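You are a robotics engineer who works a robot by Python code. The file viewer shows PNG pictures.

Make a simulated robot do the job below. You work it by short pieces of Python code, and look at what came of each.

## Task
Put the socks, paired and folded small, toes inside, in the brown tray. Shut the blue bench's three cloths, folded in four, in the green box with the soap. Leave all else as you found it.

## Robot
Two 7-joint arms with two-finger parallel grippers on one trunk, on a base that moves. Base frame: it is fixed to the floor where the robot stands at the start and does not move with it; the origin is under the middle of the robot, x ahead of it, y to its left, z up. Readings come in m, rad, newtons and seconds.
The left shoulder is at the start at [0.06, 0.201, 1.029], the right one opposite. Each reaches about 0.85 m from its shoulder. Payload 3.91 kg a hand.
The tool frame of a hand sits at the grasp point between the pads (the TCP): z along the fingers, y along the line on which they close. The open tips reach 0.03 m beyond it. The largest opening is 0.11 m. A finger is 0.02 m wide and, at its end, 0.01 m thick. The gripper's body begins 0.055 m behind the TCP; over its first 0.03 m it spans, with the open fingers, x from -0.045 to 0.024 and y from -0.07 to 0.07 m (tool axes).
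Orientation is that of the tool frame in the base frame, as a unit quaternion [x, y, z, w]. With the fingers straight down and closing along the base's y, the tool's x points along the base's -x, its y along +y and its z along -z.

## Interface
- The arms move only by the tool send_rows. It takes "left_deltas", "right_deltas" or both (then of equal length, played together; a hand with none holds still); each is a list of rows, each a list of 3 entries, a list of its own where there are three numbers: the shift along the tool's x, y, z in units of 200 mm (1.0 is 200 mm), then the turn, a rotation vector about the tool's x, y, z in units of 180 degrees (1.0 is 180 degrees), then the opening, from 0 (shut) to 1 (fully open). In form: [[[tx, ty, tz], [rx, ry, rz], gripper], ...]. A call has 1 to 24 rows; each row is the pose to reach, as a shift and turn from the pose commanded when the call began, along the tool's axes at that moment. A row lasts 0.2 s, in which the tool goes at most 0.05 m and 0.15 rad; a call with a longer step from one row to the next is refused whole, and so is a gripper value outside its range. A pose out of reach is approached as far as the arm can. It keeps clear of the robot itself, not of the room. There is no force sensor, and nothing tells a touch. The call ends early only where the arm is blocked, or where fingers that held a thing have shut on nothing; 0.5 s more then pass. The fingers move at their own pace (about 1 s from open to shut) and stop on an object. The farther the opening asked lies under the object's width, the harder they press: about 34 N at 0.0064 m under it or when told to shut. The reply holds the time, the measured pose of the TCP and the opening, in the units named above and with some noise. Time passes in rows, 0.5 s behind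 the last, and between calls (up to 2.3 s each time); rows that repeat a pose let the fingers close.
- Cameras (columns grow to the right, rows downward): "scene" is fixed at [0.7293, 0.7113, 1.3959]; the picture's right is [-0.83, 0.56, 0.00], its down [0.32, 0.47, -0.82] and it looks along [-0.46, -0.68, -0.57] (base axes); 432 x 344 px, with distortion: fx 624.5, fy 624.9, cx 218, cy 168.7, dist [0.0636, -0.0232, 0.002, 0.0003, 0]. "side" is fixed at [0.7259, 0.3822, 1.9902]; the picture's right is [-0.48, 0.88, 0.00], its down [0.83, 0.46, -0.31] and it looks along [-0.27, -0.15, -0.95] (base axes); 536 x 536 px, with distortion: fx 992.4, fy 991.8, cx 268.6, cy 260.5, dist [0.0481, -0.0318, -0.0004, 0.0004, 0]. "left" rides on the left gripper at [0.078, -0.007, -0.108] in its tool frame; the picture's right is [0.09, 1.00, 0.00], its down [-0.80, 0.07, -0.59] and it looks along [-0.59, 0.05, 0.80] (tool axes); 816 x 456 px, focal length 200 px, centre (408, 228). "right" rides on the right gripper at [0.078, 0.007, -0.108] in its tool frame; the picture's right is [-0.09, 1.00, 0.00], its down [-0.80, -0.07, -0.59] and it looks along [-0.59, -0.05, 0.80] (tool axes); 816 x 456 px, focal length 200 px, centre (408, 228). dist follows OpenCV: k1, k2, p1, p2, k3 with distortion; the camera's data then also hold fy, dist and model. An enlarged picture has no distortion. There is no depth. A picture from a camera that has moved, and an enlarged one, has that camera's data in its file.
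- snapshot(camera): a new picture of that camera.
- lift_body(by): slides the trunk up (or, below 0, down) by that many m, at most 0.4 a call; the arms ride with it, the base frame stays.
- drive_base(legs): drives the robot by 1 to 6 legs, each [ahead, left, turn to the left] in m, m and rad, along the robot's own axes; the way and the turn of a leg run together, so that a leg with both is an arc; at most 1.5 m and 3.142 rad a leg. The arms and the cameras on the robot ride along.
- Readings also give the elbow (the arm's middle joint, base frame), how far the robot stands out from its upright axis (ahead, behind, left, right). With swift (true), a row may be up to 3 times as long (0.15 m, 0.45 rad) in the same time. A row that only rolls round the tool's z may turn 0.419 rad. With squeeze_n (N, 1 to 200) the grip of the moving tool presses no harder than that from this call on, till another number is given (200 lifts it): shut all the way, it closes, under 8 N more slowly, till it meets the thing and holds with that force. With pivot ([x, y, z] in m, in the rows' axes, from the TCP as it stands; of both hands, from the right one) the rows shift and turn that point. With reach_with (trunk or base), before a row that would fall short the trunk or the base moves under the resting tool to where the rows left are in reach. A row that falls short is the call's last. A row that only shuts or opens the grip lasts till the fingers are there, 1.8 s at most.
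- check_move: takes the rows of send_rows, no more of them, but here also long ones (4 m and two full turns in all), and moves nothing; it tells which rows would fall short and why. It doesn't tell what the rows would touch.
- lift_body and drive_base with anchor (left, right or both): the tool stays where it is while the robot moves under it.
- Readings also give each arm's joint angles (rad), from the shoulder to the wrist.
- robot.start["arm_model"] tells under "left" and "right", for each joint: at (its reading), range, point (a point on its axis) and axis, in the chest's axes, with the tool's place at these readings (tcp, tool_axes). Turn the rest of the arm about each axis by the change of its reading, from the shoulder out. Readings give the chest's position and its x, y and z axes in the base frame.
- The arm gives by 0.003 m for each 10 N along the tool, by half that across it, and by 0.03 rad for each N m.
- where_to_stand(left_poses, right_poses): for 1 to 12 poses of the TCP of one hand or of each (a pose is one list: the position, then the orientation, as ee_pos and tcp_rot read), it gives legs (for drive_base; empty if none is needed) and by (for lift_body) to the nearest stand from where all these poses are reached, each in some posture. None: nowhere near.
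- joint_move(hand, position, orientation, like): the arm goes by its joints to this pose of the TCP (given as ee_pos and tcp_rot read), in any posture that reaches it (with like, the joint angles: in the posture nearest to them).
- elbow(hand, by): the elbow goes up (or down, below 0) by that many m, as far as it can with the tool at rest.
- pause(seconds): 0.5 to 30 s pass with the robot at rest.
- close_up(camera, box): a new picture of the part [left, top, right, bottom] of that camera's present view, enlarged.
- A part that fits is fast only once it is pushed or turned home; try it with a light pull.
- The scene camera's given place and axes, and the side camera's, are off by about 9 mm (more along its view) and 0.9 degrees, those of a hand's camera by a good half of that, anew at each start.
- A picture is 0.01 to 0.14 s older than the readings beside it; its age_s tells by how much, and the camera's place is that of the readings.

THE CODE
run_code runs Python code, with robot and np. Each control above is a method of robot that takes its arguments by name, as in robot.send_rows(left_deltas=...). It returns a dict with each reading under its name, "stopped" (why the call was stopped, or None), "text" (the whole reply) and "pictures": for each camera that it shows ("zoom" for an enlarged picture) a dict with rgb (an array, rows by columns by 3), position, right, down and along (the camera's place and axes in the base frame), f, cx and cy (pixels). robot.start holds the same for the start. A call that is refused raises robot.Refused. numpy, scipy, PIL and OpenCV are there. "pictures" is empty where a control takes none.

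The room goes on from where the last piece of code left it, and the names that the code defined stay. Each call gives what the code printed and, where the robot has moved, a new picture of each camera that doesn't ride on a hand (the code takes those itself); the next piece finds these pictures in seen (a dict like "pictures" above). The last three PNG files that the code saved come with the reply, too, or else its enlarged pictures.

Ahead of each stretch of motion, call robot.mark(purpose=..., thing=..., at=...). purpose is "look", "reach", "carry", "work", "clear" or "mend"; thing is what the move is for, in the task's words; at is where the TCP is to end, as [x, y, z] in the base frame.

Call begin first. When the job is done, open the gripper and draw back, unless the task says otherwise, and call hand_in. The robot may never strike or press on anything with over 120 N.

Request:
begin()

```text
The code runs in /workdir/runs/start0.
clock: 0.0
left_ee_pos: [0.3925, 0.4146, 1.1288]
left_tcp_rot: [0.0, 1.0, -0.001, -0.001]
left_width: 0.11
left_joint angles: [0.108, 0.099, -0.188, 1.396, -0.316, 1.545, -0.304]
left_elbow: [0.093, 0.32, 1.343]
right_ee_pos: [0.4426, 0.0518, 1.0642]
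right_tcp_rot: [0.0, 1.0, 0.0, -0.001]
right_width: 0.11
right_joint angles: [-0.934, 0.703, -0.396, 1.306, -0.035, 1.374, 0.609]
right_elbow: [0.19, -0.125, 1.331]
trunk travel left (down, up): [-0.473, 0.117]
robot x, y, heading: [0.0007, -0.0053, 0.001]
stands out: [0.5, 0.29, 0.48, 0.3]
chest position: [0.0016, 0.0012, 1.0283]
chest axes: [[1.0, 0.0, -0.0015], [0.0, 1.0, -0.0011], [0.0015, 0.0011, 1.0]]
at 0 s; pictures: scene, side
```

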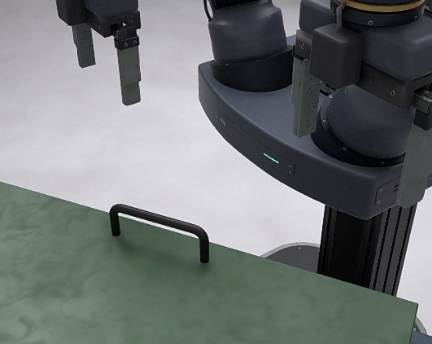

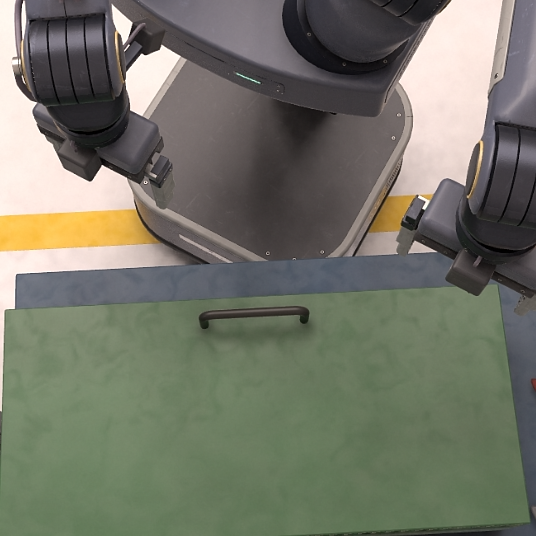

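```python
from PIL import Image
import json
print(robot.start.keys())
print({k:v for k,v in robot.start.items() if k not in ('pictures',)})
def save(p,name,scale=1):
    im=Image.fromarray(p['rgb'].astype(np.uint8))
    if scale!=1: im=im.resize((int(im.width*scale),int(im.height*scale)),Image.LANCZOS)
    im.save(name)
P={}
for c in ['left','right']:
    r=robot.snapshot(camera=c)
    p=r['pictures'][c]; P[c]=p
    print({k:v for k,v in p.items() if k!='rgb'})
    save(p,c+'.png',2)
```

```text
dict_keys(['stopped', 'text', 'clock', 'left_ee_pos', 'left_tcp_rot', 'left_width', 'left_joint angles', 'left_elbow', 'right_ee_pos', 'right_tcp_rot', 'right_width', 'right_joint angles', 'right_elbow', 'trunk travel left (down, up)', 'robot x, y, heading', 'stands out', 'chest position', 'chest axes', 'pictures', 'arm_model'])
{'stopped': None, 'text': 'clock: 0.0\nleft_ee_pos: [0.3925, 0.4146, 1.1288]\nleft_tcp_rot: [0.0, 1.0, -0.001, -0.001]\nleft_width: 0.11\nleft_joint angles: [0.108, 0.099, -0.188, 1.396, -0.316, 1.545, -0.304]\nleft_elbow: [0.093, 0.32, 1.343]\nright_ee_pos: [0.4426, 0.0518, 1.0642]\nright_tcp_rot: [0.0, 1.0, 0.0, -0.001]\nright_width: 0.11\nright_joint angles: [-0.934, 0.703, -0.396, 1.306, -0.035, 1.374, 0.609]\nright_elbow: [0.19, -0.125, 1.331]\ntrunk travel left (down, up): [-0.473, 0.117]\nrobot x, y, heading: [0.0007, -0.0053, 0.001]\nstands out: [0.5, 0.29, 0.48, 0.3]\nchest position: [0.0016, 0.0012, 1.0283]\nchest axes: [[1.0, 0.0, -0.0015], [0.0, 1.0, -0.0011], [0.0015, 0.0011, 1.0]]', 'clock': 0.0, 'left_ee_pos': [0.3925, 0.4146, 1.1288], 'left_tcp_rot': [0.0, 1.0, -0.001, -0.001], 'left_width': 0.11, 'left_joint angles': [0.108, 0.099, -0.188, 1.396, -0.316, 1.545, -0.304], 'left_elbow': [0.093, 0.32, 1.343], 'right_ee_pos': [0.4426, 0.0518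, 1.0642], 'right_tcp_rot': [0.0, 1.0, 0.0, -0.001], 'right_width': 0.11, 'right_joint angles': [-0.934, 0.703, -0.396, 1.306, -0.035, 1.374, 0.609], 'right_elbow': [0.19, -0.125, 1.331], 'trunk travel left (down, up)': [-0.473, 0.117], 'robot x, y, heading': [0.0007, -0.0053, 0.001], 'stands out': [0.5, 0.29, 0.48, 0.3], 'chest position': [0.0016, 0.0012, 1.0283], 'chest axes': [[1.0, 0.0, -0.0015], [0.0, 1.0, -0.0011], [0.0015, 0.0011, 1.0]], 'arm_model': {'left': {'at': [0.10769, 0.09879, -0.18919, 1.39609, -0.31608, 1.54444, -0.30316], 'range': [[-2.25147, 2.25147], [-1.46608, 2.05949], [-2.56563, 2.56563], [0.03491, 2.6529], [-2.86234, 2.86234], [-2.00713, 2.00713], [-3.00197, 3.00197]], 'point': [[0.0586, 0.1452, -0.1507], [0.0584, 0.2002, 0.0005], [0.0682, 0.2358, 0.095], [0.0911, 0.3186, 0.3155], [0.1863, 0.3484, 0.313], [0.3887, 0.4117, 0.3078], [0.3888, 0.4118, 0.2378]], 'axis': [[-0.0015, 0.3418, 0.9398], [-0.107, 0.9343, -0.34], [-0.0966, -0.3501, -0.9317], [-0.2912, 0.9051, -0.31], [-0.9541, -0.2985, 0.0245], [-0.2986, 0.9544, 0.0008], [-0.0016, -0.0013, 1.0]], 'slides': [False, False, False, False, False, False, False], 'tcp': [0.3891, 0.412, 0.1028], 'tool_axes': [[-1.0, -0.0001, -0.0016], [-0.0001, 1.0, 0.0013], [0.0016, 0.0013, -1.0]]}, 'right': {'at': [-0.93358, 0.70337, -0.39584, 1.30516, -0.03526, 1.37427, 0.60982], 'range': [[-2.25147, 2.25147], [-1.46608, 2.05949], [-2.56563, 2.56563], [0.03491, 2.6529], [-2.86234, 2.86234], [-2.00713, 2.00713], [-3.00197, 3.00197]], 'point': [[0.0586, -0.1472, -0.151], [0.0584, -0.2026, 0.0001], [0.0973, -0.1797, 0.0909], [0.188, -0.1262, 0.3028], [0.2683, -0.0702, 0.2835], [0.439, 0.0491, 0.2426], [0.4391, 0.0492, 0.1726]], 'axis': [[0.0015, 0.344, -0.939], [-0.8041, 0.5587, 0.2034], [0.3835, 0.2258, 0.8955], [-0.5666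, 0.8232, 0.035], [0.8044, 0.5619, -0.193], [-0.5726, 0.8199, 0.0004], [0.0018, 0.0017, -1.0]], 'slides': [False, False, False, False, False, False, False], 'tcp': [0.4394, 0.0494, 0.0376], 'tool_axes': [[-1.0, 0.0003, -0.0018], [0.0003, 1.0, 0.0017], [0.0018, 0.0017, -1.0]]}}}
{'position': array([0.3147, 0.4076, 1.2374]), 'right': array([-0.0882,  0.9961, -0.0012]), 'down': array([0.8018, 0.0715, 0.5933]), 'along': array([ 0.5911,  0.0514, -0.805 ]), 'f': 200.5, 'cx': 408.0, 'cy': 228.0, 'age_s': 0.03}
{'position': array([0.3659, 0.0586, 1.1729]), 'right': array([ 8.820e-02,  9.961e-01, -7.000e-04]), 'down': array([ 0.8017, -0.0706,  0.5936]), 'along': array([ 0.5912, -0.053 , -0.8048]), 'f': 200.5, 'cx': 408.0, 'cy': 228.0, 'age_s': 0.034}
at 0 s; pictures: left.png, right.png
```

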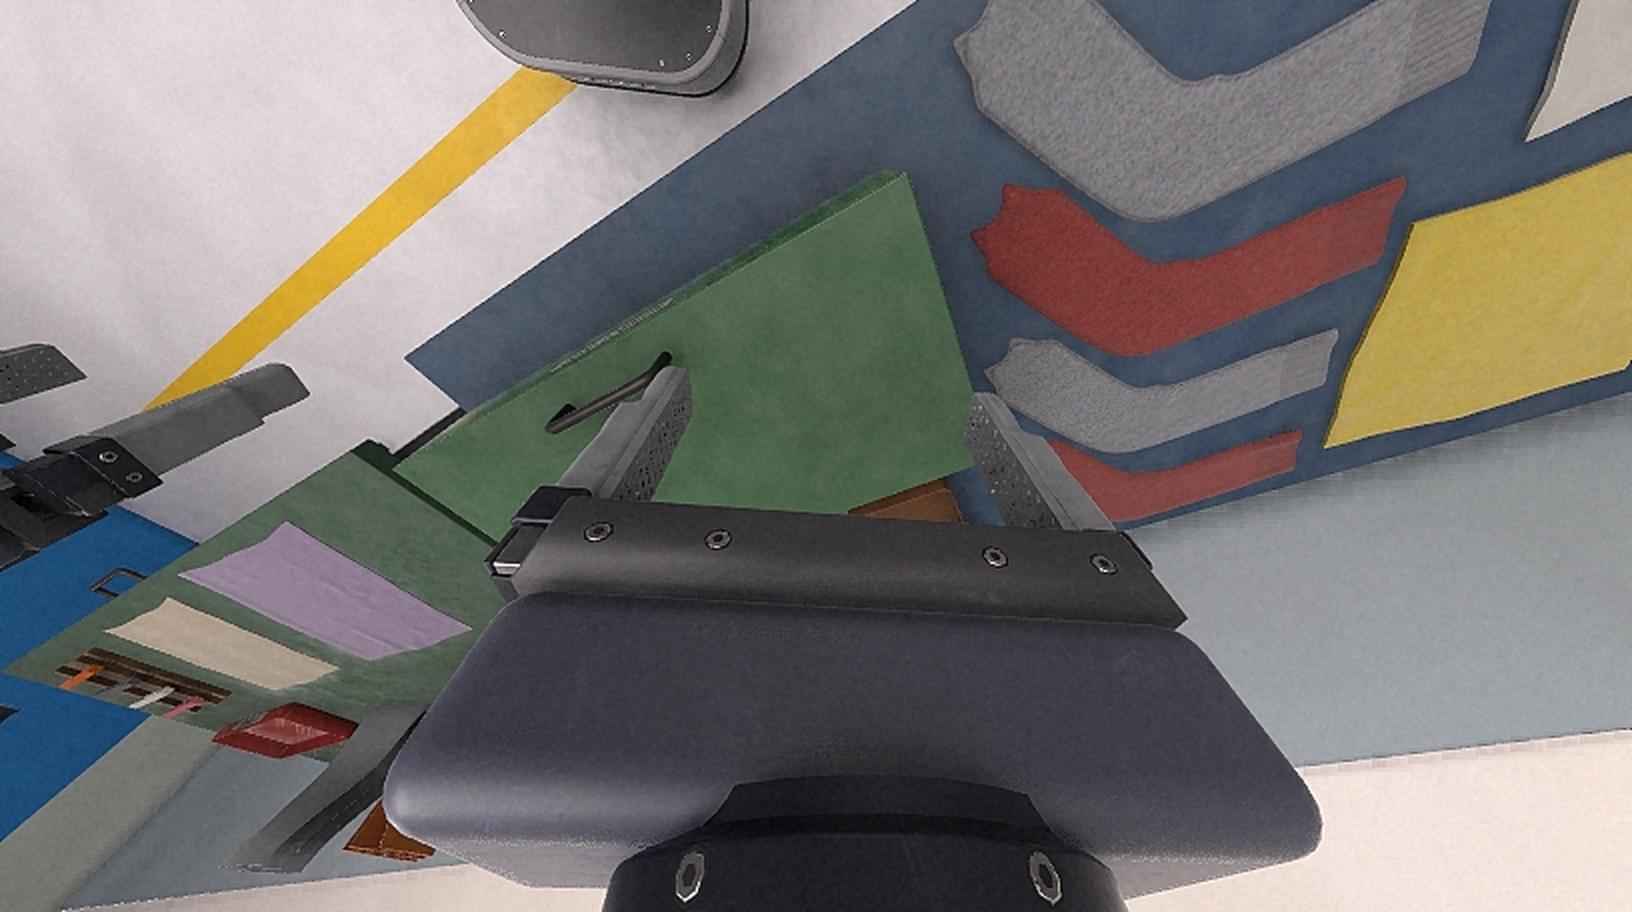

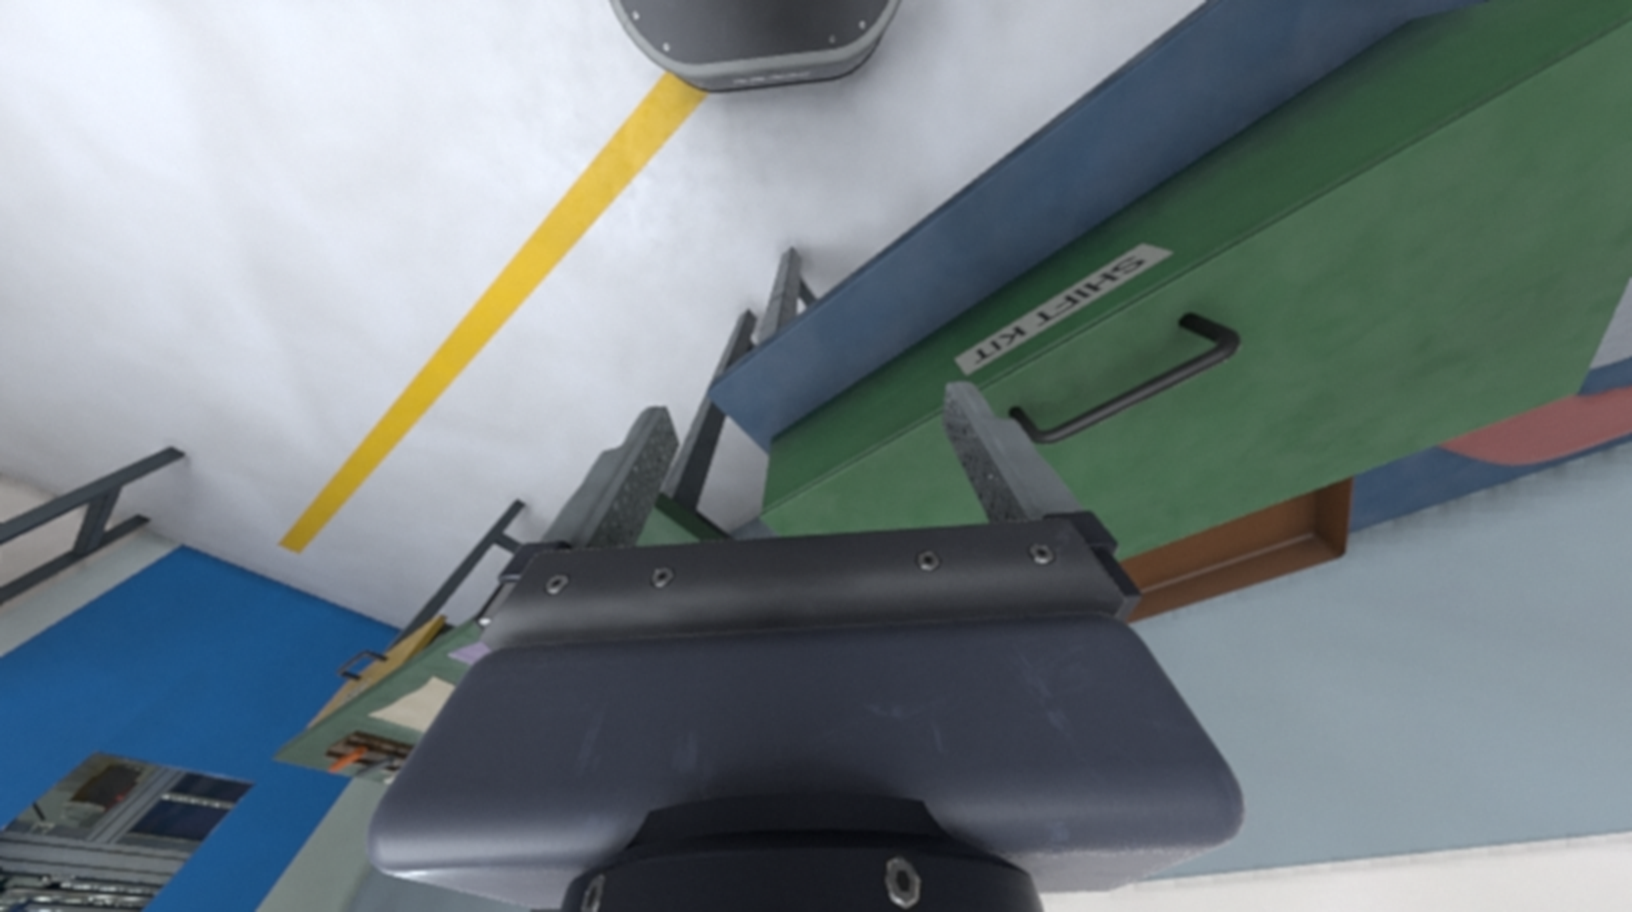

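```python
import cv2
from scipy.spatial.transform import Rotation as Rot
for c in ['scene','side']:
    P[c]=robot.start['pictures'][c]
    print({k:v for k,v in P[c].items() if k!='rgb'})
def ray(p,u,v):
    fy=p.get('fy',p['f'])
    if p.get('dist') is not None and np.any(p.get('dist')):
        K=np.array([[p['f'],0,p['cx']],[0,fy,p['cy']],[0,0,1.]])
        x,y=cv2.undistortPoints(np.array([[[u,v]]],float),K,np.array(p['dist'],float))[0,0]
    else:
        x,y=(u-p['cx'])/p['f'],(v-p['cy'])/fy
    d=np.array(p['along'])+x*np.array(p['right'])+y*np.array(p['down'])
    return np.array(p['position'],float),d/np.linalg.norm(d)
def onz(p,u,v,z):
    o,d=ray(p,u,v); return o+d*(z-o[2])/d[2]
def tri(obs):
    A=np.zeros((3,3));b=np.zeros(3);rs=[]
    for p,u,v in obs:
        o,d=ray(p,u,v);M=np.eye(3)-np.outer(d,d);A+=M;b+=M@o;rs.append((o,M))
    X=np.linalg.solve(A,b)
    return X,[round(float(np.linalg.norm(M@(X-o))),4) for o,M in rs]
def proj(p,X):
    X=np.asarray(X,float)-np.array(p['position'])
    z=X@np.array(p['along']);x=X@np.array(p['right'])/z;y=X@np.array(p['down'])/z
    if p.get('dist') is not None and np.any(p.get('dist')):
        k1,k2,p1,p2,k3=p['dist'];r2=x*x+y*y;g=1+k1*r2+k2*r2**2+k3*r2**3
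        x,y=x*g+2*p1*x*y+p2*(r2+2*x*x),y*g+p1*(r2+2*y*y)+2*p2*x*y
    return np.stack([p['f']*x+p['cx'],p.get('fy',p['f'])*y+p['cy']],-1),z
np.set_printoptions(precision=4,suppress=True)
L,R,S,C=P['left'],P['right'],P['side'],P['scene']
print('bench corner',tri([(L,405/2,357/2),(R,709/2,393/2),(S,16,274)]))
print('lid front right',tri([(L,394/2,466/2),(R,763/2,516/2),(S,5,310)]))
print('lid front left',tri([(L,907/2,173/2),(S,497,285),(C,418,304)]))
print('lid back left',tri([(L,985/2,464/2),(S,530,522),(R,1578/2,392/2)]))
print('handle foot r',tri([(L,567/2,410/2),(R,1016/2,413/2),(S,205,325),(C,116,234)]))
print('handle foot l',tri([(L,662/2,357/2),(R,1188/2,321/2),(S,304,319),(C,205,260)]))
save(S,'side.png',2);save(C,'scene.png',2)
```

```text
{'position': array([0.7293, 0.7113, 1.3959]), 'right': array([-0.8257,  0.564 ,  0.    ]), 'down': array([ 0.3229,  0.4727, -0.82  ]), 'along': array([-0.4625, -0.6771, -0.5724]), 'f': 624.5, 'cx': 218.0, 'cy': 168.7, 'fy': 624.9, 'dist': array([ 0.0636, -0.0232,  0.002 ,  0.0003,  0.    ]), 'model': 'radial', 'age_s': 0.022}
{'position': array([0.7259, 0.3822, 1.9902]), 'right': array([-0.4815,  0.8764,  0.    ]), 'down': array([ 0.834 ,  0.4582, -0.3076]), 'along': array([-0.2696, -0.1481, -0.9515]), 'f': 992.4, 'cx': 268.6, 'cy': 260.5, 'fy': 991.8, 'dist': array([ 0.0481, -0.0318, -0.0004,  0.0004,  0.    ]), 'model': 'radial', 'age_s': 0.04}
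bench corner (array([ 0.555 , -0.0778,  0.7754]), [0.0052, 0.0058, 0.0035])
lid front right (array([ 0.6147, -0.0135,  0.91  ]), [0.0063, 0.006, 0.0035])
lid front left (array([0.3193, 0.4603, 0.9234]), [0.0063, 0.0089, 0.0031])
lid back left (array([0.5444, 0.5938, 0.9158]), [0.0046, 0.0034, 0.0044])
handle foot r (array([0.5209, 0.1916, 0.9191]), [0.0055, 0.0051, 0.0023, 0.0045])
handle foot l (array([0.4615, 0.2858, 0.9193]), [0.0057, 0.0062, 0.0034, 0.0057])
at 0 s; pictures: side.png, scene.png
```

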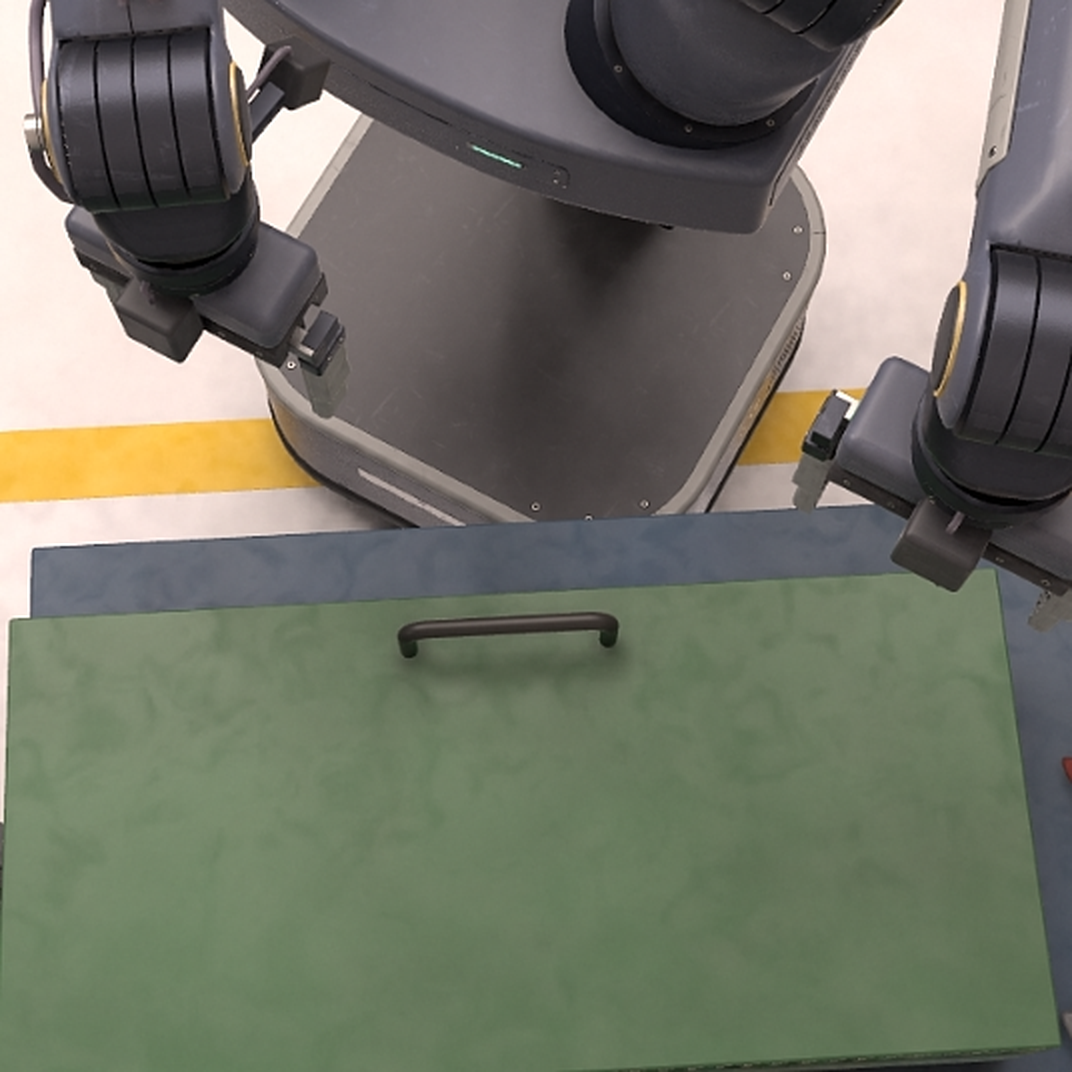

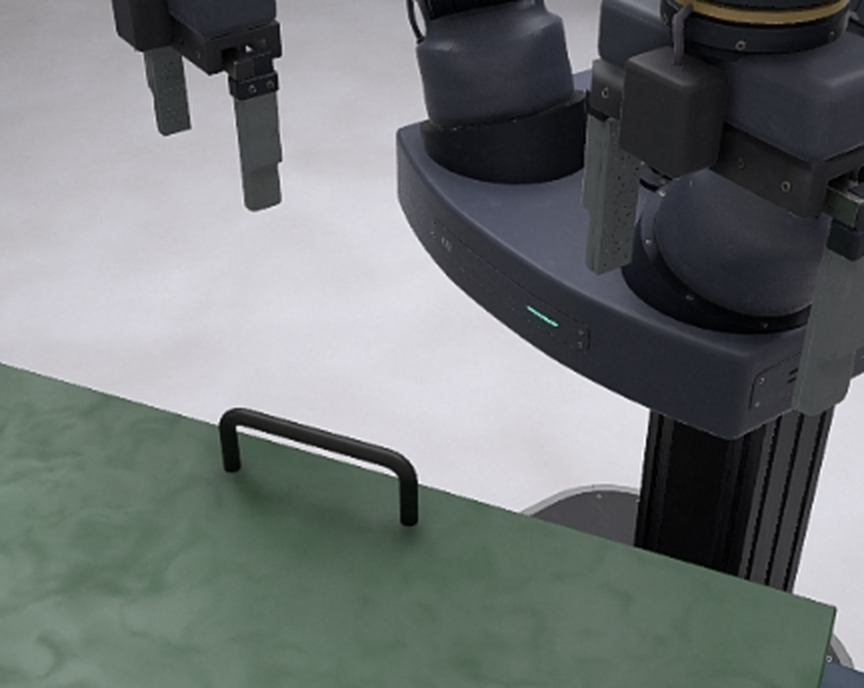

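```python
from PIL import ImageDraw
TH=np.radians(31.9)
def RB(): 
    return np.array([[np.cos(TH),-np.sin(TH),0],[np.sin(TH),np.cos(TH),0],[0,0,1]])
def b2w(p): return np.asarray(p,float)@RB().T
def w2b(p): return np.asarray(p,float)@RB()
def ortho(p,z,xr,yr,res=0.001,grid=0.05,name=None):
    # bench frame: up = +X, left = +Y
    xs=np.arange(xr[1],xr[0],-res);ys=np.arange(yr[1],yr[0],-res)
    X,Y=np.meshgrid(xs,ys,indexing='ij')
    W=b2w(np.stack([X,Y,np.full_like(X,z)],-1))
    uv,zz=proj(p,W)
    uv[zz<0.01]=-10
    im=cv2.remap(p['rgb'].astype(np.uint8),uv[...,0].astype(np.float32),uv[...,1].astype(np.float32),cv2.INTER_CUBIC)
    im=Image.fromarray(im);d=ImageDraw.Draw(im,'RGBA')
    if grid:
        for x in np.arange(np.ceil(xr[0]/grid),xr[1]/grid)*grid:
            r=(xr[1]-x)/res;d.line([(0,r),(im.width,r)],fill=(255,255,255,60));d.text((2,r-11),'%.2f'%x,fill=(255,255,0,255))
        for y in np.arange(np.ceil(yr[0]/grid),yr[1]/grid)*grid:
            c=(yr[1]-y)/res;d.line([(c,0),(c,im.height)],fill=(255,255,255,60));d.text((c+2,2),'%.2f'%y,fill=(255,255,0,255))
    if name: im.save(name)
    return im
ortho(L,0.78,(0.2,1.4),(-1.5,1.5),0.0017,0.1,'o1.png')
ortho(R,0.78,(0.2,1.4),(-1.5,1.5),0.0017,0.1,'o2.png')
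for n,q in dict(corner=[0.555,-0.0778,0.7754],lfr=[0.6147,-0.0135,0.91],lfl=[0.3193,0.4603,0.9234],lbl=[0.5444,0.5938,0.9158],hr=[0.5209,0.1916,0.919],hl=[0.4615,0.2858,0.919]).items(): print(n,w2b(q))
```

```text
corner [ 0.4301 -0.3593  0.7754]
lfr [ 0.5147 -0.3363  0.91  ]
lfl [0.5143 0.2221 0.9234]
lbl [0.776  0.2164 0.9158]
hr [ 0.5435 -0.1126  0.919 ]
hl [ 0.5428 -0.0012  0.919 ]
at 0 s; pictures: o1.png, o2.png
```

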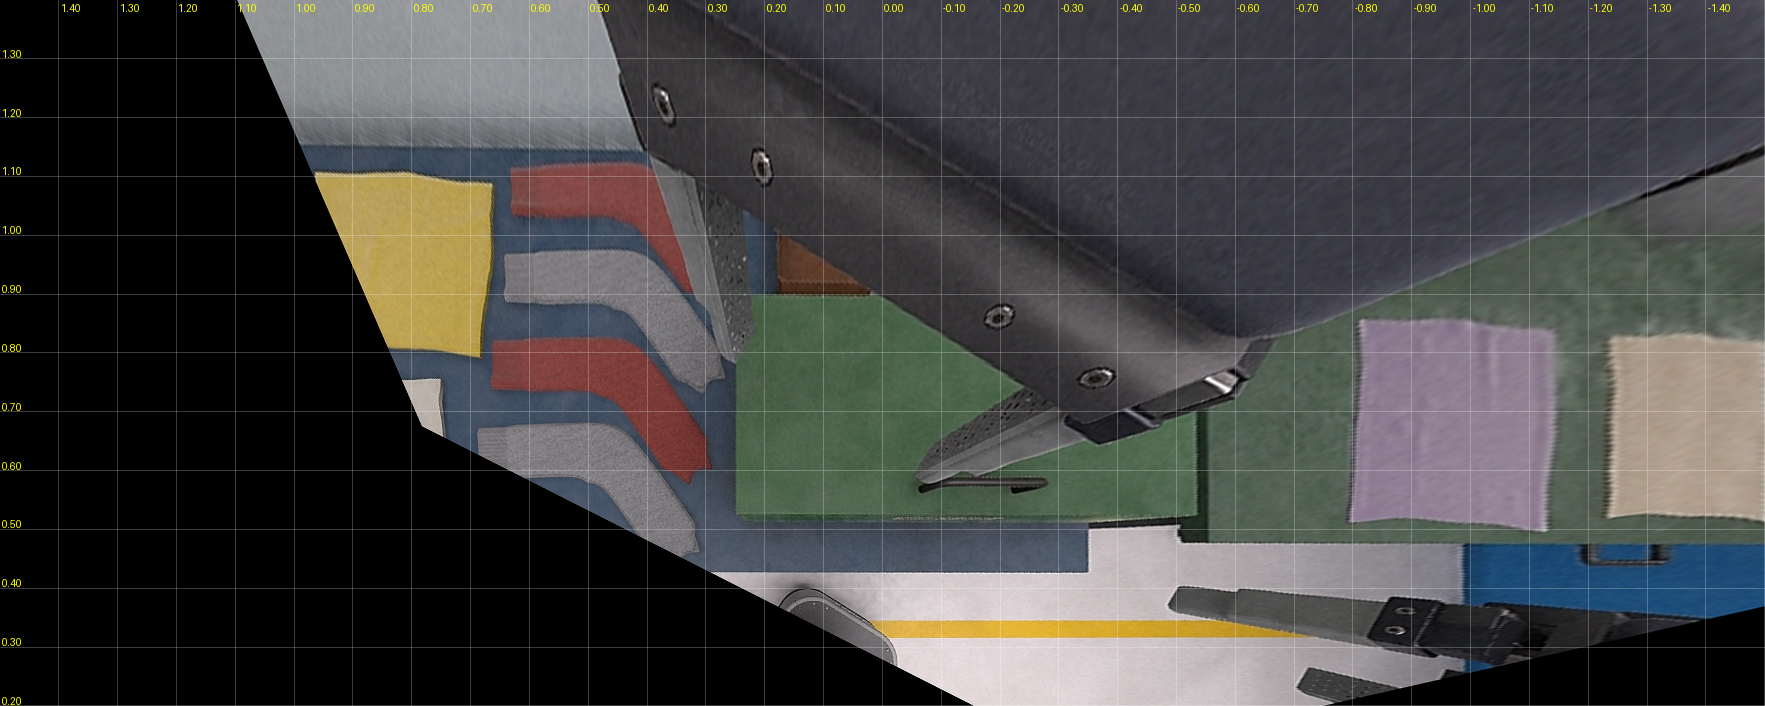

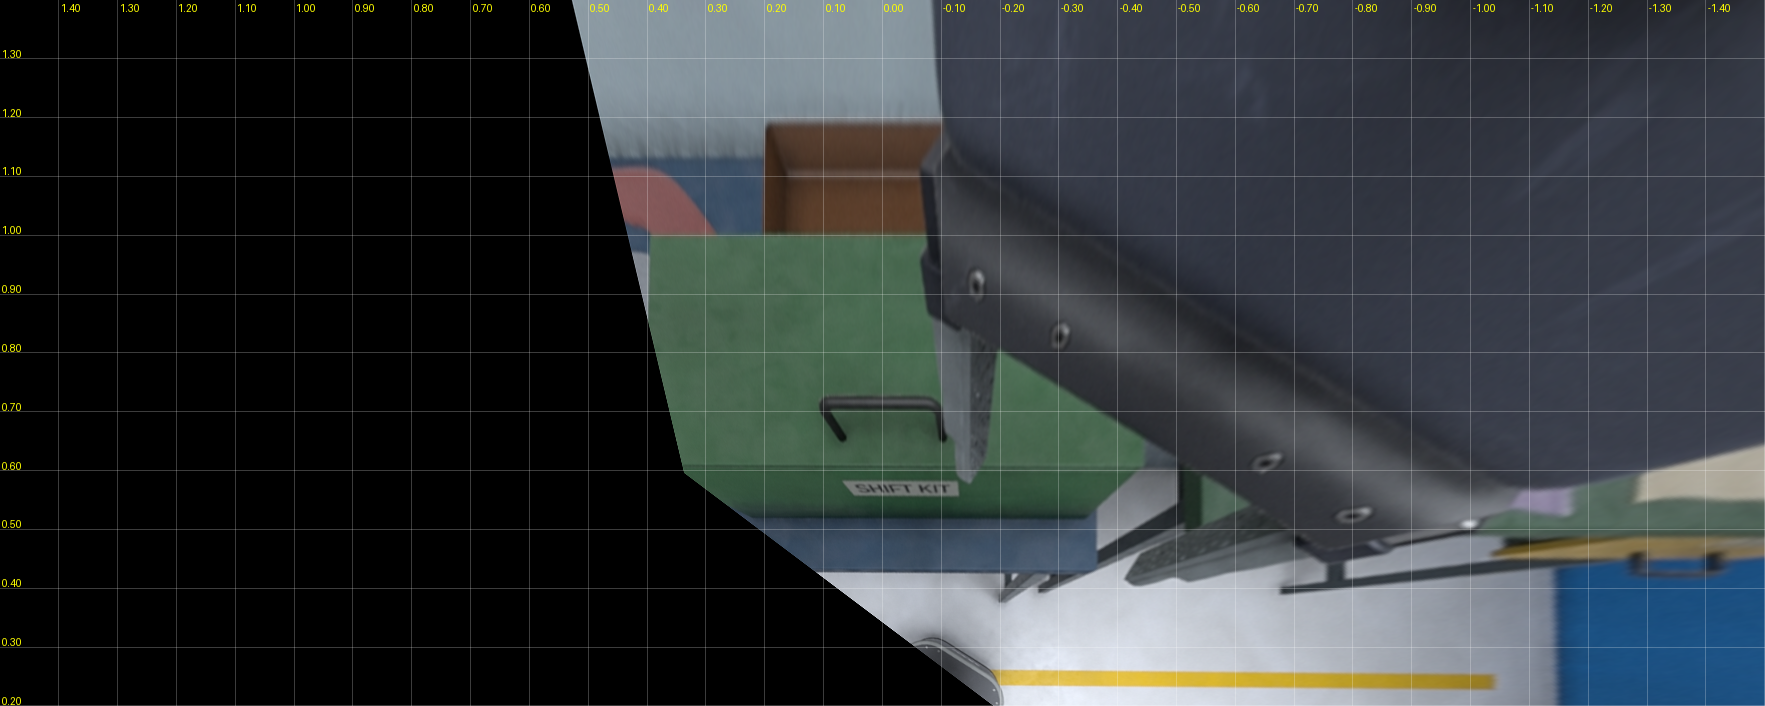

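```python
def cu(cam,box):
    r=robot.close_up(camera=cam,box=[int(b) for b in box]); return r['pictures']['zoom']
z=cu('left',[470,0,816,280]);print({k:(v if k!='rgb' else v.shape) for k,v in z.items()});save(z,'a.png',1.5)
z=cu('right',[300,90,470,290]);print({k:(v if k!='rgb' else v.shape) for k,v in z.items()});save(z,'b.png')
z=cu('left',[0,200,260,456]);print({k:(v if k!='rgb' else v.shape) for k,v in z.items()});save(z,'c.png')
```

```text
{'position': array([0.3147, 0.4076, 1.2374]), 'right': array([-0.0882,  0.9961, -0.0012]), 'down': array([0.8018, 0.0715, 0.5933]), 'along': array([ 0.5911,  0.0514, -0.805 ]), 'f': 326.5, 'cx': 151.5, 'cy': 371.3, 'age_s': 0.03, 'rgb': (456, 816, 3)}
{'position': array([0.3659, 0.0586, 1.1729]), 'right': array([ 0.0882,  0.9961, -0.0007]), 'down': array([ 0.8017, -0.0706,  0.5936]), 'along': array([ 0.5912, -0.053 , -0.8048]), 'f': 457.1, 'cx': 460.4, 'cy': 314.6, 'age_s': 0.034, 'rgb': (456, 816, 3)}
{'position': array([0.3147, 0.4076, 1.2374]), 'right': array([-0.0882,  0.9961, -0.0012]), 'down': array([0.8018, 0.0715, 0.5933]), 'along': array([ 0.5911,  0.0514, -0.805 ]), 'f': 357.1, 'cx': 726.8, 'cy': 49.9, 'age_s': 0.03, 'rgb': (456, 816, 3)}
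at 0 s; pictures: a.png, b.png, c.png
```

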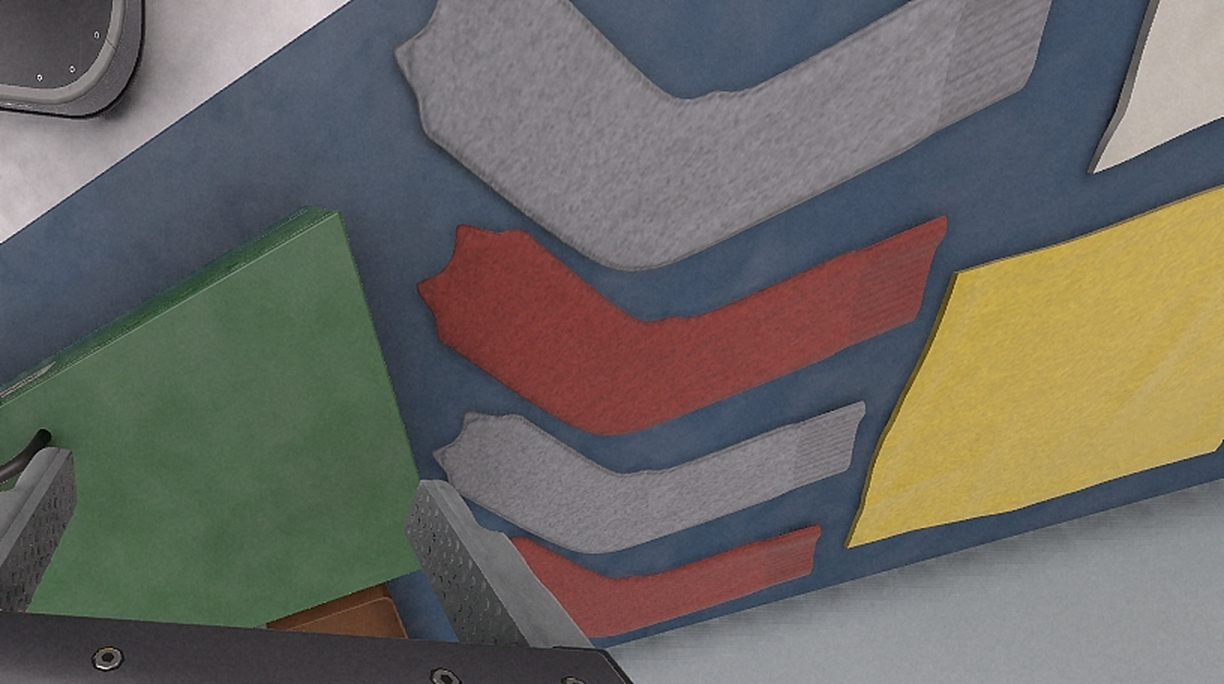

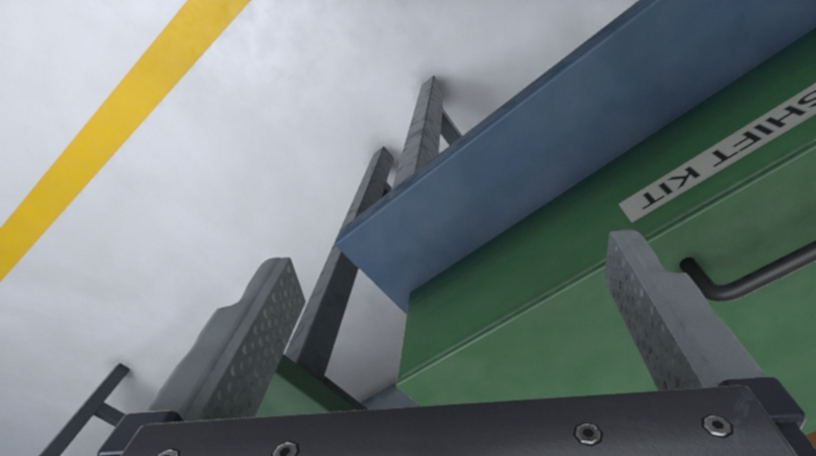

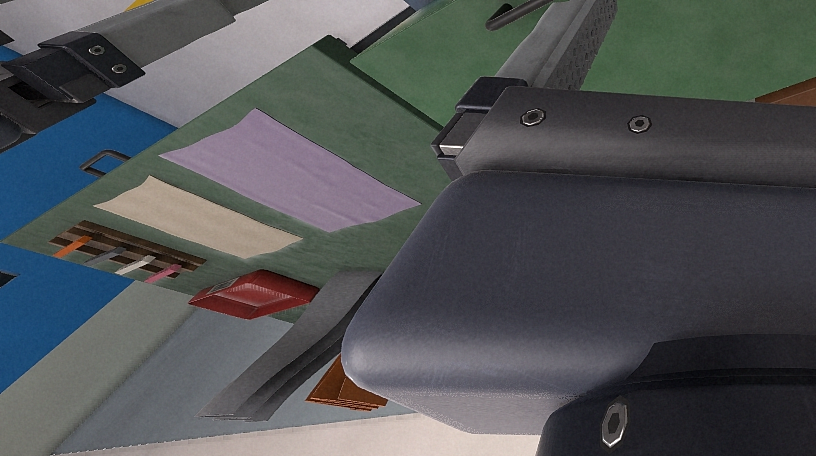

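```python
print('chest top FL',tri([(C,745/2,360/2),(S,775/2,200/2)]))
print('chest bot FL',tri([(C,735/2,438/2),(S,757/2,233/2)]))
print('led',tri([(C,543/2,315/2),(S,497/2,156/2)]))
for u,v in [(637,530),(660,540),(735,560),(795,570)]:
    o,d=ray(C,u/2,v/2); print('col ray',[ (o+d*(yy-o[1])/d[1]).round(3) for yy in (-0.06,0,0.06)])
print('base front', tri([(L,610/2,84/2),(R,770/2,78/2),(S,420/2,500/2)]))
print('leg foot',w2b(onz(R,792/2,250/2,0)))
AM=robot.start['arm_model']
from scipy.optimize import least_squares
def fk(side,q,full=False):
    m=AM[side];T=np.eye(4);pts=[]
    for i in range(7):
        a=np.array(m['axis'][i]);a/=np.linalg.norm(a);p=np.array(m['point'][i])
        pts.append(T[:3,:3]@p+T[:3,3])
        Rm=Rot.from_rotvec(a*(q[i]-m['at'][i])).as_matrix()
        Ti=np.eye(4);Ti[:3,:3]=Rm;Ti[:3,3]=p-Rm@p;T=T@Ti
    pos=T[:3,:3]@np.array(m['tcp'])+T[:3,3];Rt=T[:3,:3]@np.array(m['tool_axes']).T
    return (pos,Rt,pts) if full else (pos,Rt)
for s in ['left','right']:
    pos,Rt,pts=fk(s,AM[s]['at'],True);print(pos,[np.linalg.norm(pts[i]-pts[j]).round(3) for i,j in [(1,3),(3,5),(1,5)]],np.linalg.norm(pos-pts[5]))
    for e in (0.035,0.2,0.4,2.6):
        q=list(AM[s]['at']);q[3]=e;pos,Rt,pts=fk(s,q,True);print(e,np.linalg.norm(pts[1]-pts[5]))
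```

```text
chest top FL (array([0.1502, 0.2402, 0.8757]), [0.0054, 0.0054])
chest bot FL (array([0.1334, 0.2296, 0.7896]), [0.0057, 0.0057])
led (array([0.1839, 0.0591, 0.826 ]), [0.005, 0.005])
col ray [array([-0.089, -0.06 ,  0.349]), array([-0.025,  0.   ,  0.43 ]), array([0.039, 0.06 , 0.511])]
col ray [array([-0.131, -0.06 ,  0.309]), array([-0.064,  0.   ,  0.394]), array([0.003, 0.06 , 0.478])]
col ray [array([-0.281, -0.06 ,  0.191]), array([-0.203, -0.   ,  0.285]), array([-0.124,  0.06 ,  0.379])]
col ray [array([-0.418, -0.06 ,  0.095]), array([-0.329,  0.   ,  0.196]), array([-0.24 ,  0.06 ,  0.298])]
base front (array([ 0.2313, -0.0204,  0.1287]), [0.0052, 0.0021, 0.0037])
leg foot [ 0.4552 -0.3093  0.    ]
[0.3891 0.412  0.1028] [np.float64(0.338), np.float64(0.312), np.float64(0.498)] 0.20500060975519074
0.035 0.6499200744320042
0.2 0.6467768540693981
0.4 0.6370825062796472
2.6 0.1756947730280932
[0.4394 0.0494 0.0376] [np.float64(0.338), np.float64(0.312), np.float64(0.517)] 0.20500060975519074
0.035 0.6499433851736612
0.2 0.6468035537816575
0.4 0.6371129351720127
2.6 0.1757175701694176
at 0 s; pictures: none, as the robot has not moved
```

```python
ST=dict(robot.start)
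def upd(r):
    for k,v in r.items():
        if k!='pictures': ST[k]=v
    return r
def base_b():
    x,y,h=ST['robot x, y, heading'];p=w2b([x,y,0]);return np.array([p[0],p[1],h-TH])
def leg(fr,to):
    dth=to[2]-fr[2];c,s=np.cos(fr[2]),np.sin(fr[2]);d=np.array([[c,s],[-s,c]])@(np.array(to[:2])-np.array(fr[:2]))
    if abs(dth)>1e-5:
        V=np.array([[np.sin(dth),-(1-np.cos(dth))],[1-np.cos(dth),np.sin(dth)]])/dth;d=np.linalg.solve(V,d)
    return [float(d[0]),float(d[1]),float(dth)]
def status():
    print('t',ST['clock'],'stopped',ST['stopped'],'base',base_b(),'chest z',ST['chest position'][2])
    for s in ['left','right']:
        print(' ',s,w2b(ST[s+'_ee_pos']),'w',ST[s+'_width'],'q',ST[s+'_joint angles'],'elb',w2b(ST[s+'_elbow']))
def snap(c):
    r=upd(robot.snapshot(camera=c));return r['pictures'][c]
L0,R0=L,R
lg=leg(base_b(),[0.0,0.46,0]);print(lg)
robot.mark(purpose='reach',thing='socks',at=b2w([0.39,0.875,1.129]).tolist())
r=upd(robot.drive_base(legs=[lg]));print(r['text']);status()
L1=snap('left');R1=snap('right')
save(L1,'left.png',2);save(R1,'right.png',2)
ortho(L1,0.78,(0.3,1.3),(-0.4,1.9),0.0013,0.1,'o1.png')
```

```text
[-0.127028575332352, 0.4534552094484762, 0.5557600313861911]
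clock: 3.1
left_ee_pos: [-0.1201, 0.9573, 1.1287]
left_tcp_rot: [-0.271, 0.963, -0.001, -0.001]
left_width: 0.11
left_joint angles: [0.108, 0.099, -0.188, 1.395, -0.316, 1.546, -0.304]
left_elbow: [-0.326, 0.721, 1.343]
right_ee_pos: [0.1113, 0.6737, 1.0641]
right_tcp_rot: [-0.27, 0.963, -0.001, -0.001]
right_width: 0.11
right_joint angles: [-0.934, 0.705, -0.396, 1.304, -0.035, 1.375, 0.609]
right_elbow: [-0.012, 0.392, 1.331]
trunk travel left (down, up): [-0.473, 0.117]
robot x, y, heading: [-0.2394, 0.3949, 0.546]
stands out: [0.5, 0.29, 0.48, 0.3]
chest position: [-0.2389, 0.4008, 1.0283]
chest axes: [[0.854, 0.5203, -0.0015], [-0.5203, 0.854, -0.0013], [0.0006, 0.0019, 1.0]]
t 3.1 stopped None base [ 0.0054  0.4618 -0.0108] chest z 1.0283
  left [0.4039 0.8762 1.1287] w 0.11 q [0.108, 0.099, -0.188, 1.395, -0.316, 1.546, -0.304] elb [0.1042 0.7844 1.343 ]
  right [0.4505 0.5131 1.0641] w 0.11 q [-0.934, 0.705, -0.396, 1.304, -0.035, 1.375, 0.609] elb [0.197  0.3391 1.331 ]
at 3 s; pictures: scene, side, left.png, right.png, o1.png
```

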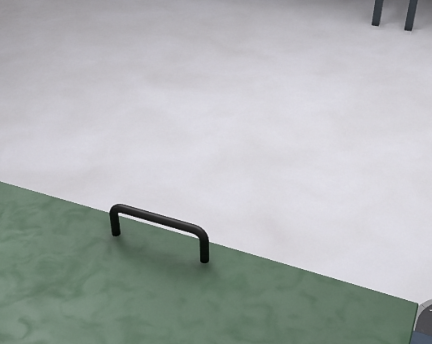

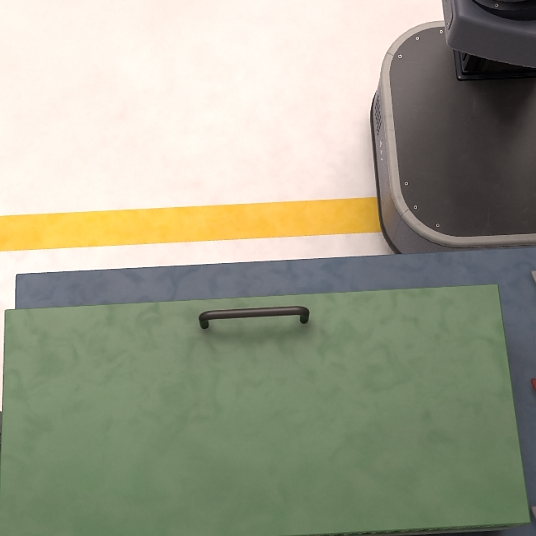

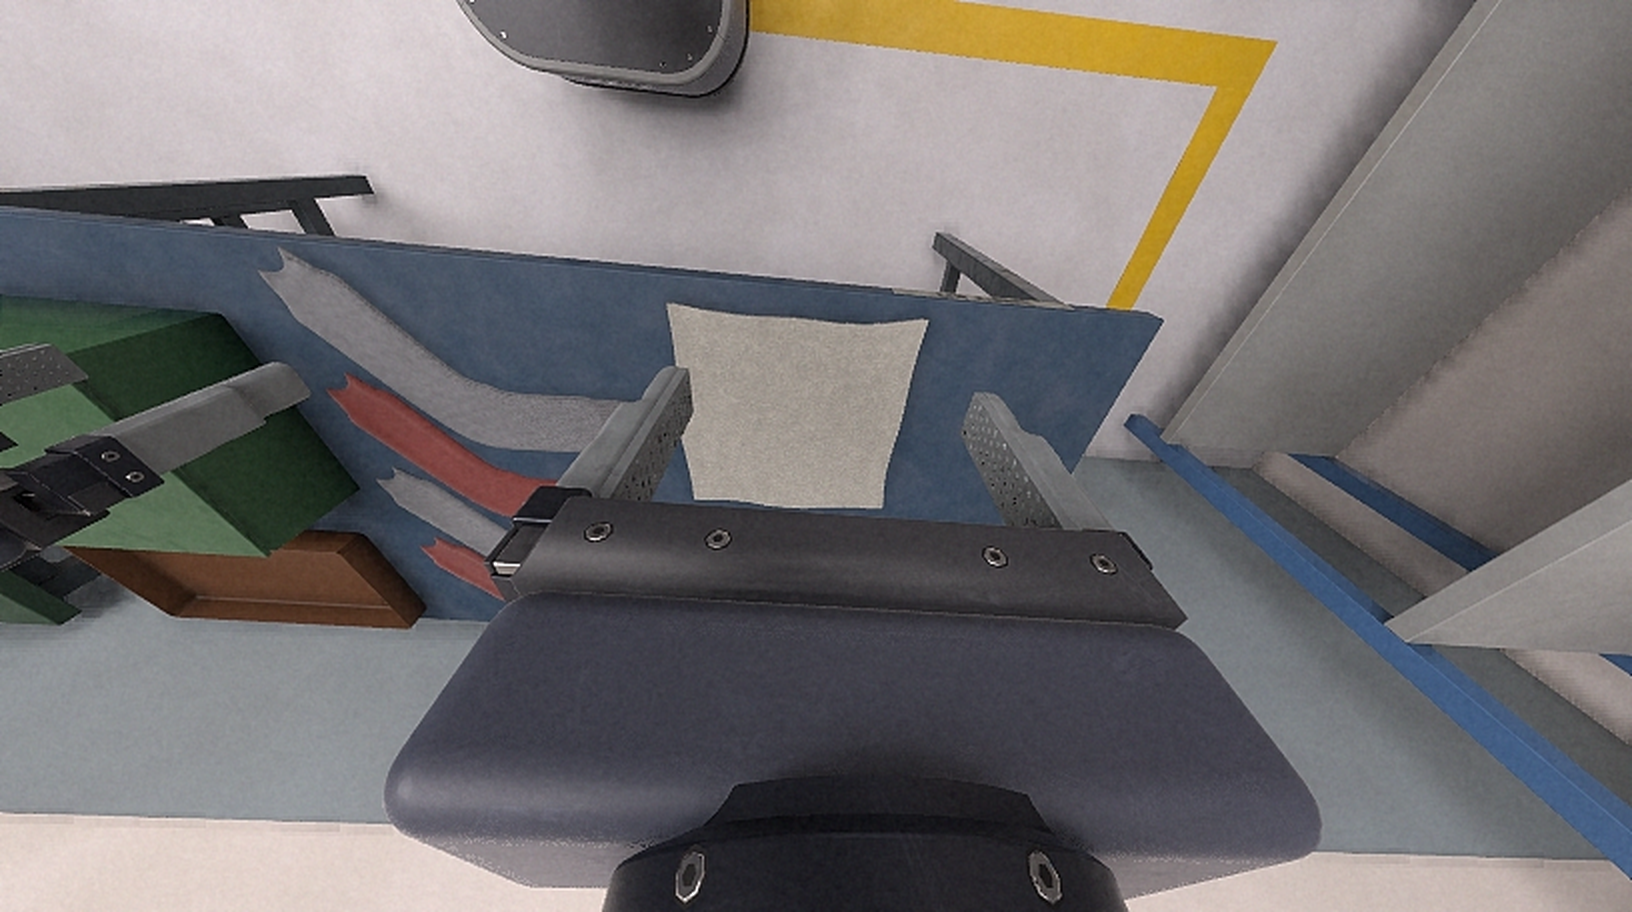

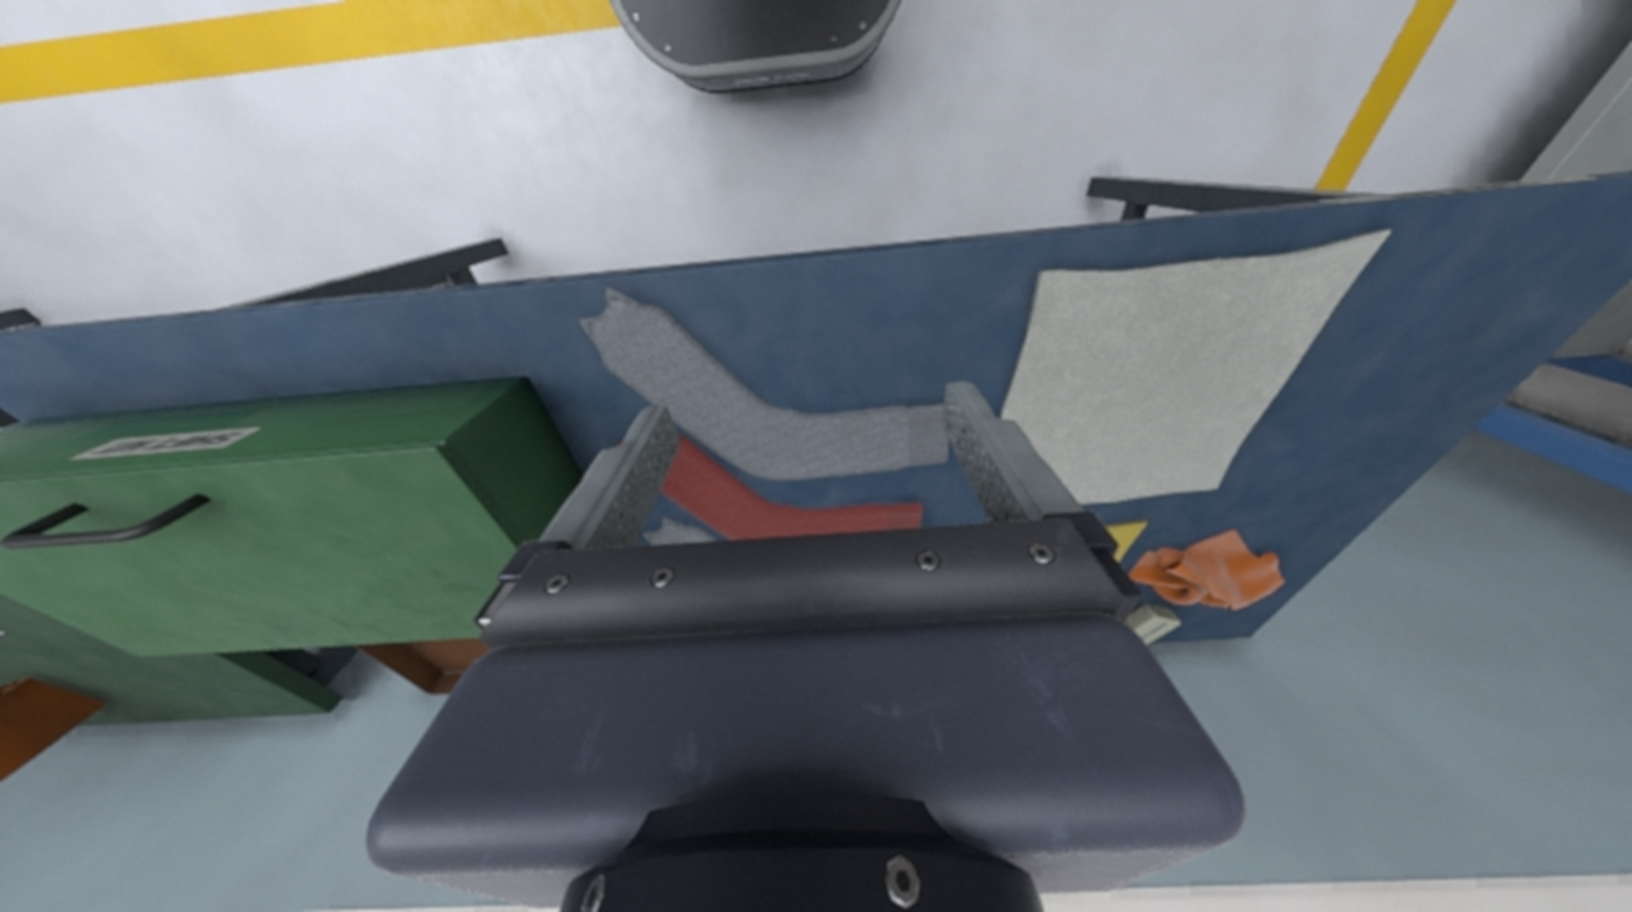

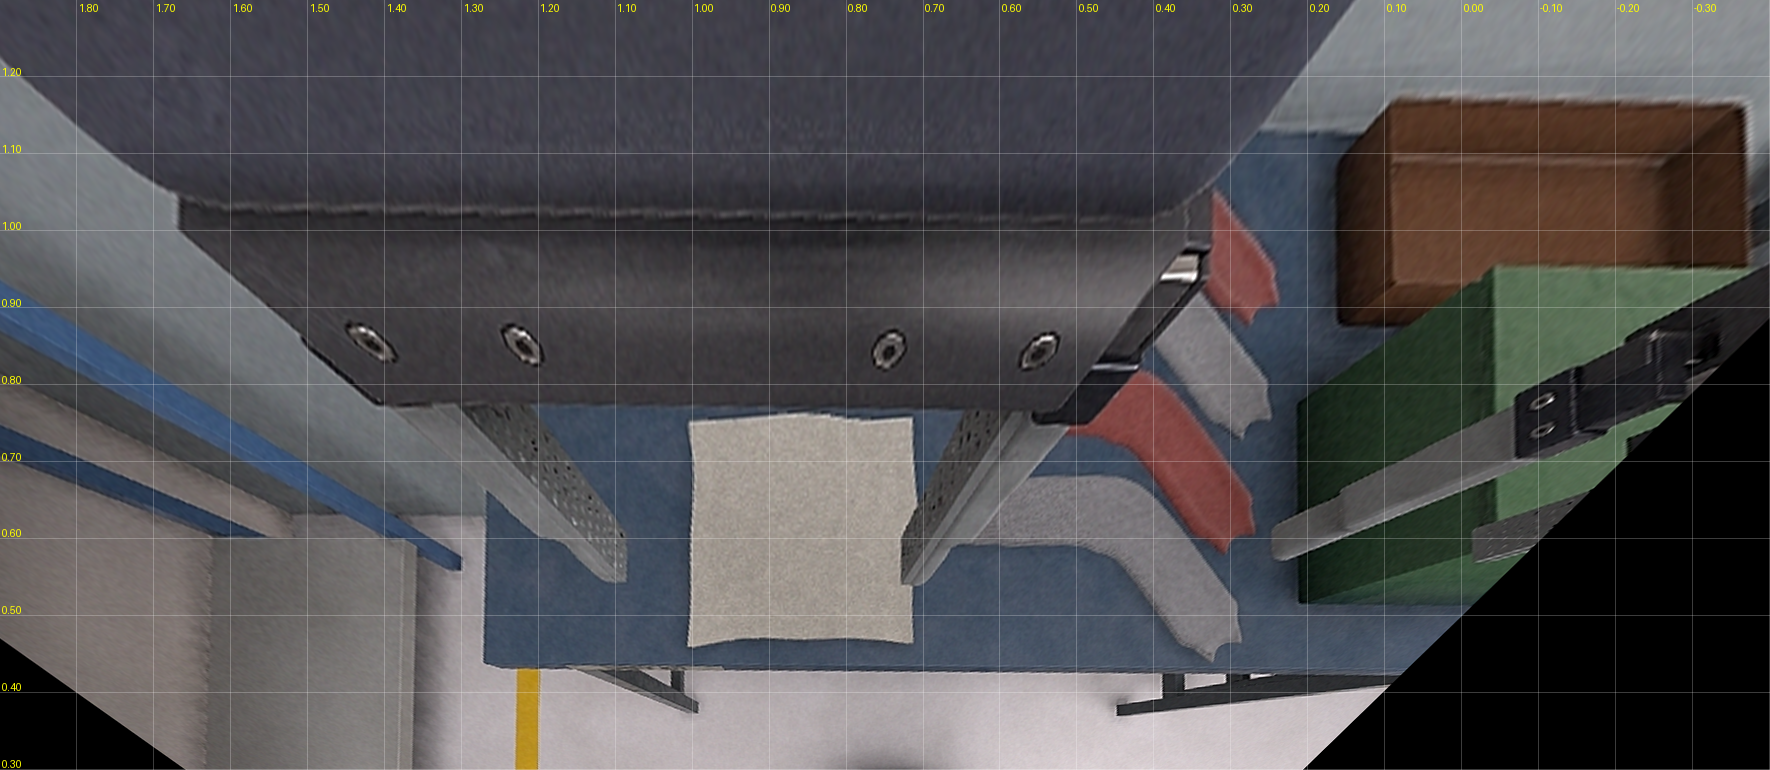

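```python
z=cu('right',[540,245,680,335]);Zo=z
im=Image.fromarray(z['rgb']).rotate(180).resize((1632,912),Image.LANCZOS);im.save('a.png')
ortho(R1,0.78,(0.3,1.3),(-0.4,1.9),0.0013,0.1,'o1.png')
z=cu('right',[260,120,500,280]);save(z,'b.png',2)
for n,o in dict(w_nr=[(L1,667/2,303/2),(R1,1039/2,270/2)],w_nl=[(L1,929/2,319/2),(R1,1391/2,230/2)],w_fl=[(L1,883/2,508/2),(R1,1218/2,488/2)],toe1=[(L1,279/2,248/2),(R1,607/2,287/2)],toe2=[(L1,257/2,272/2),(R1,579/2,320/2)],boxFLb=[(L1,220/2,314/2),(R1,527/2,378/2)],legL=[(L1,937/2,240/2),(R1,1090/2,186/2)]).items():
    X,e=tri(o);print(n,w2b(X),e)
```

```text
w_nr [0.47   0.7137 0.7765] [0.0035, 0.0035]
w_nl [0.466  1.0104 0.7744] [0.0047, 0.0047]
w_fl [0.7679 1.012  0.7696] [0.0033, 0.0033]
toe1 [0.4477 0.3106 0.7682] [0.0033, 0.0033]
toe2 [0.4746 0.2707 0.7692] [0.0037, 0.0037]
boxFLb [0.5316 0.1789 0.7595] [0.0053, 0.0053]
legL [ 0.4958  1.2514 -0.1399] [0.0053, 0.0053]
at 3 s; pictures: a.png, o1.png, b.png
```

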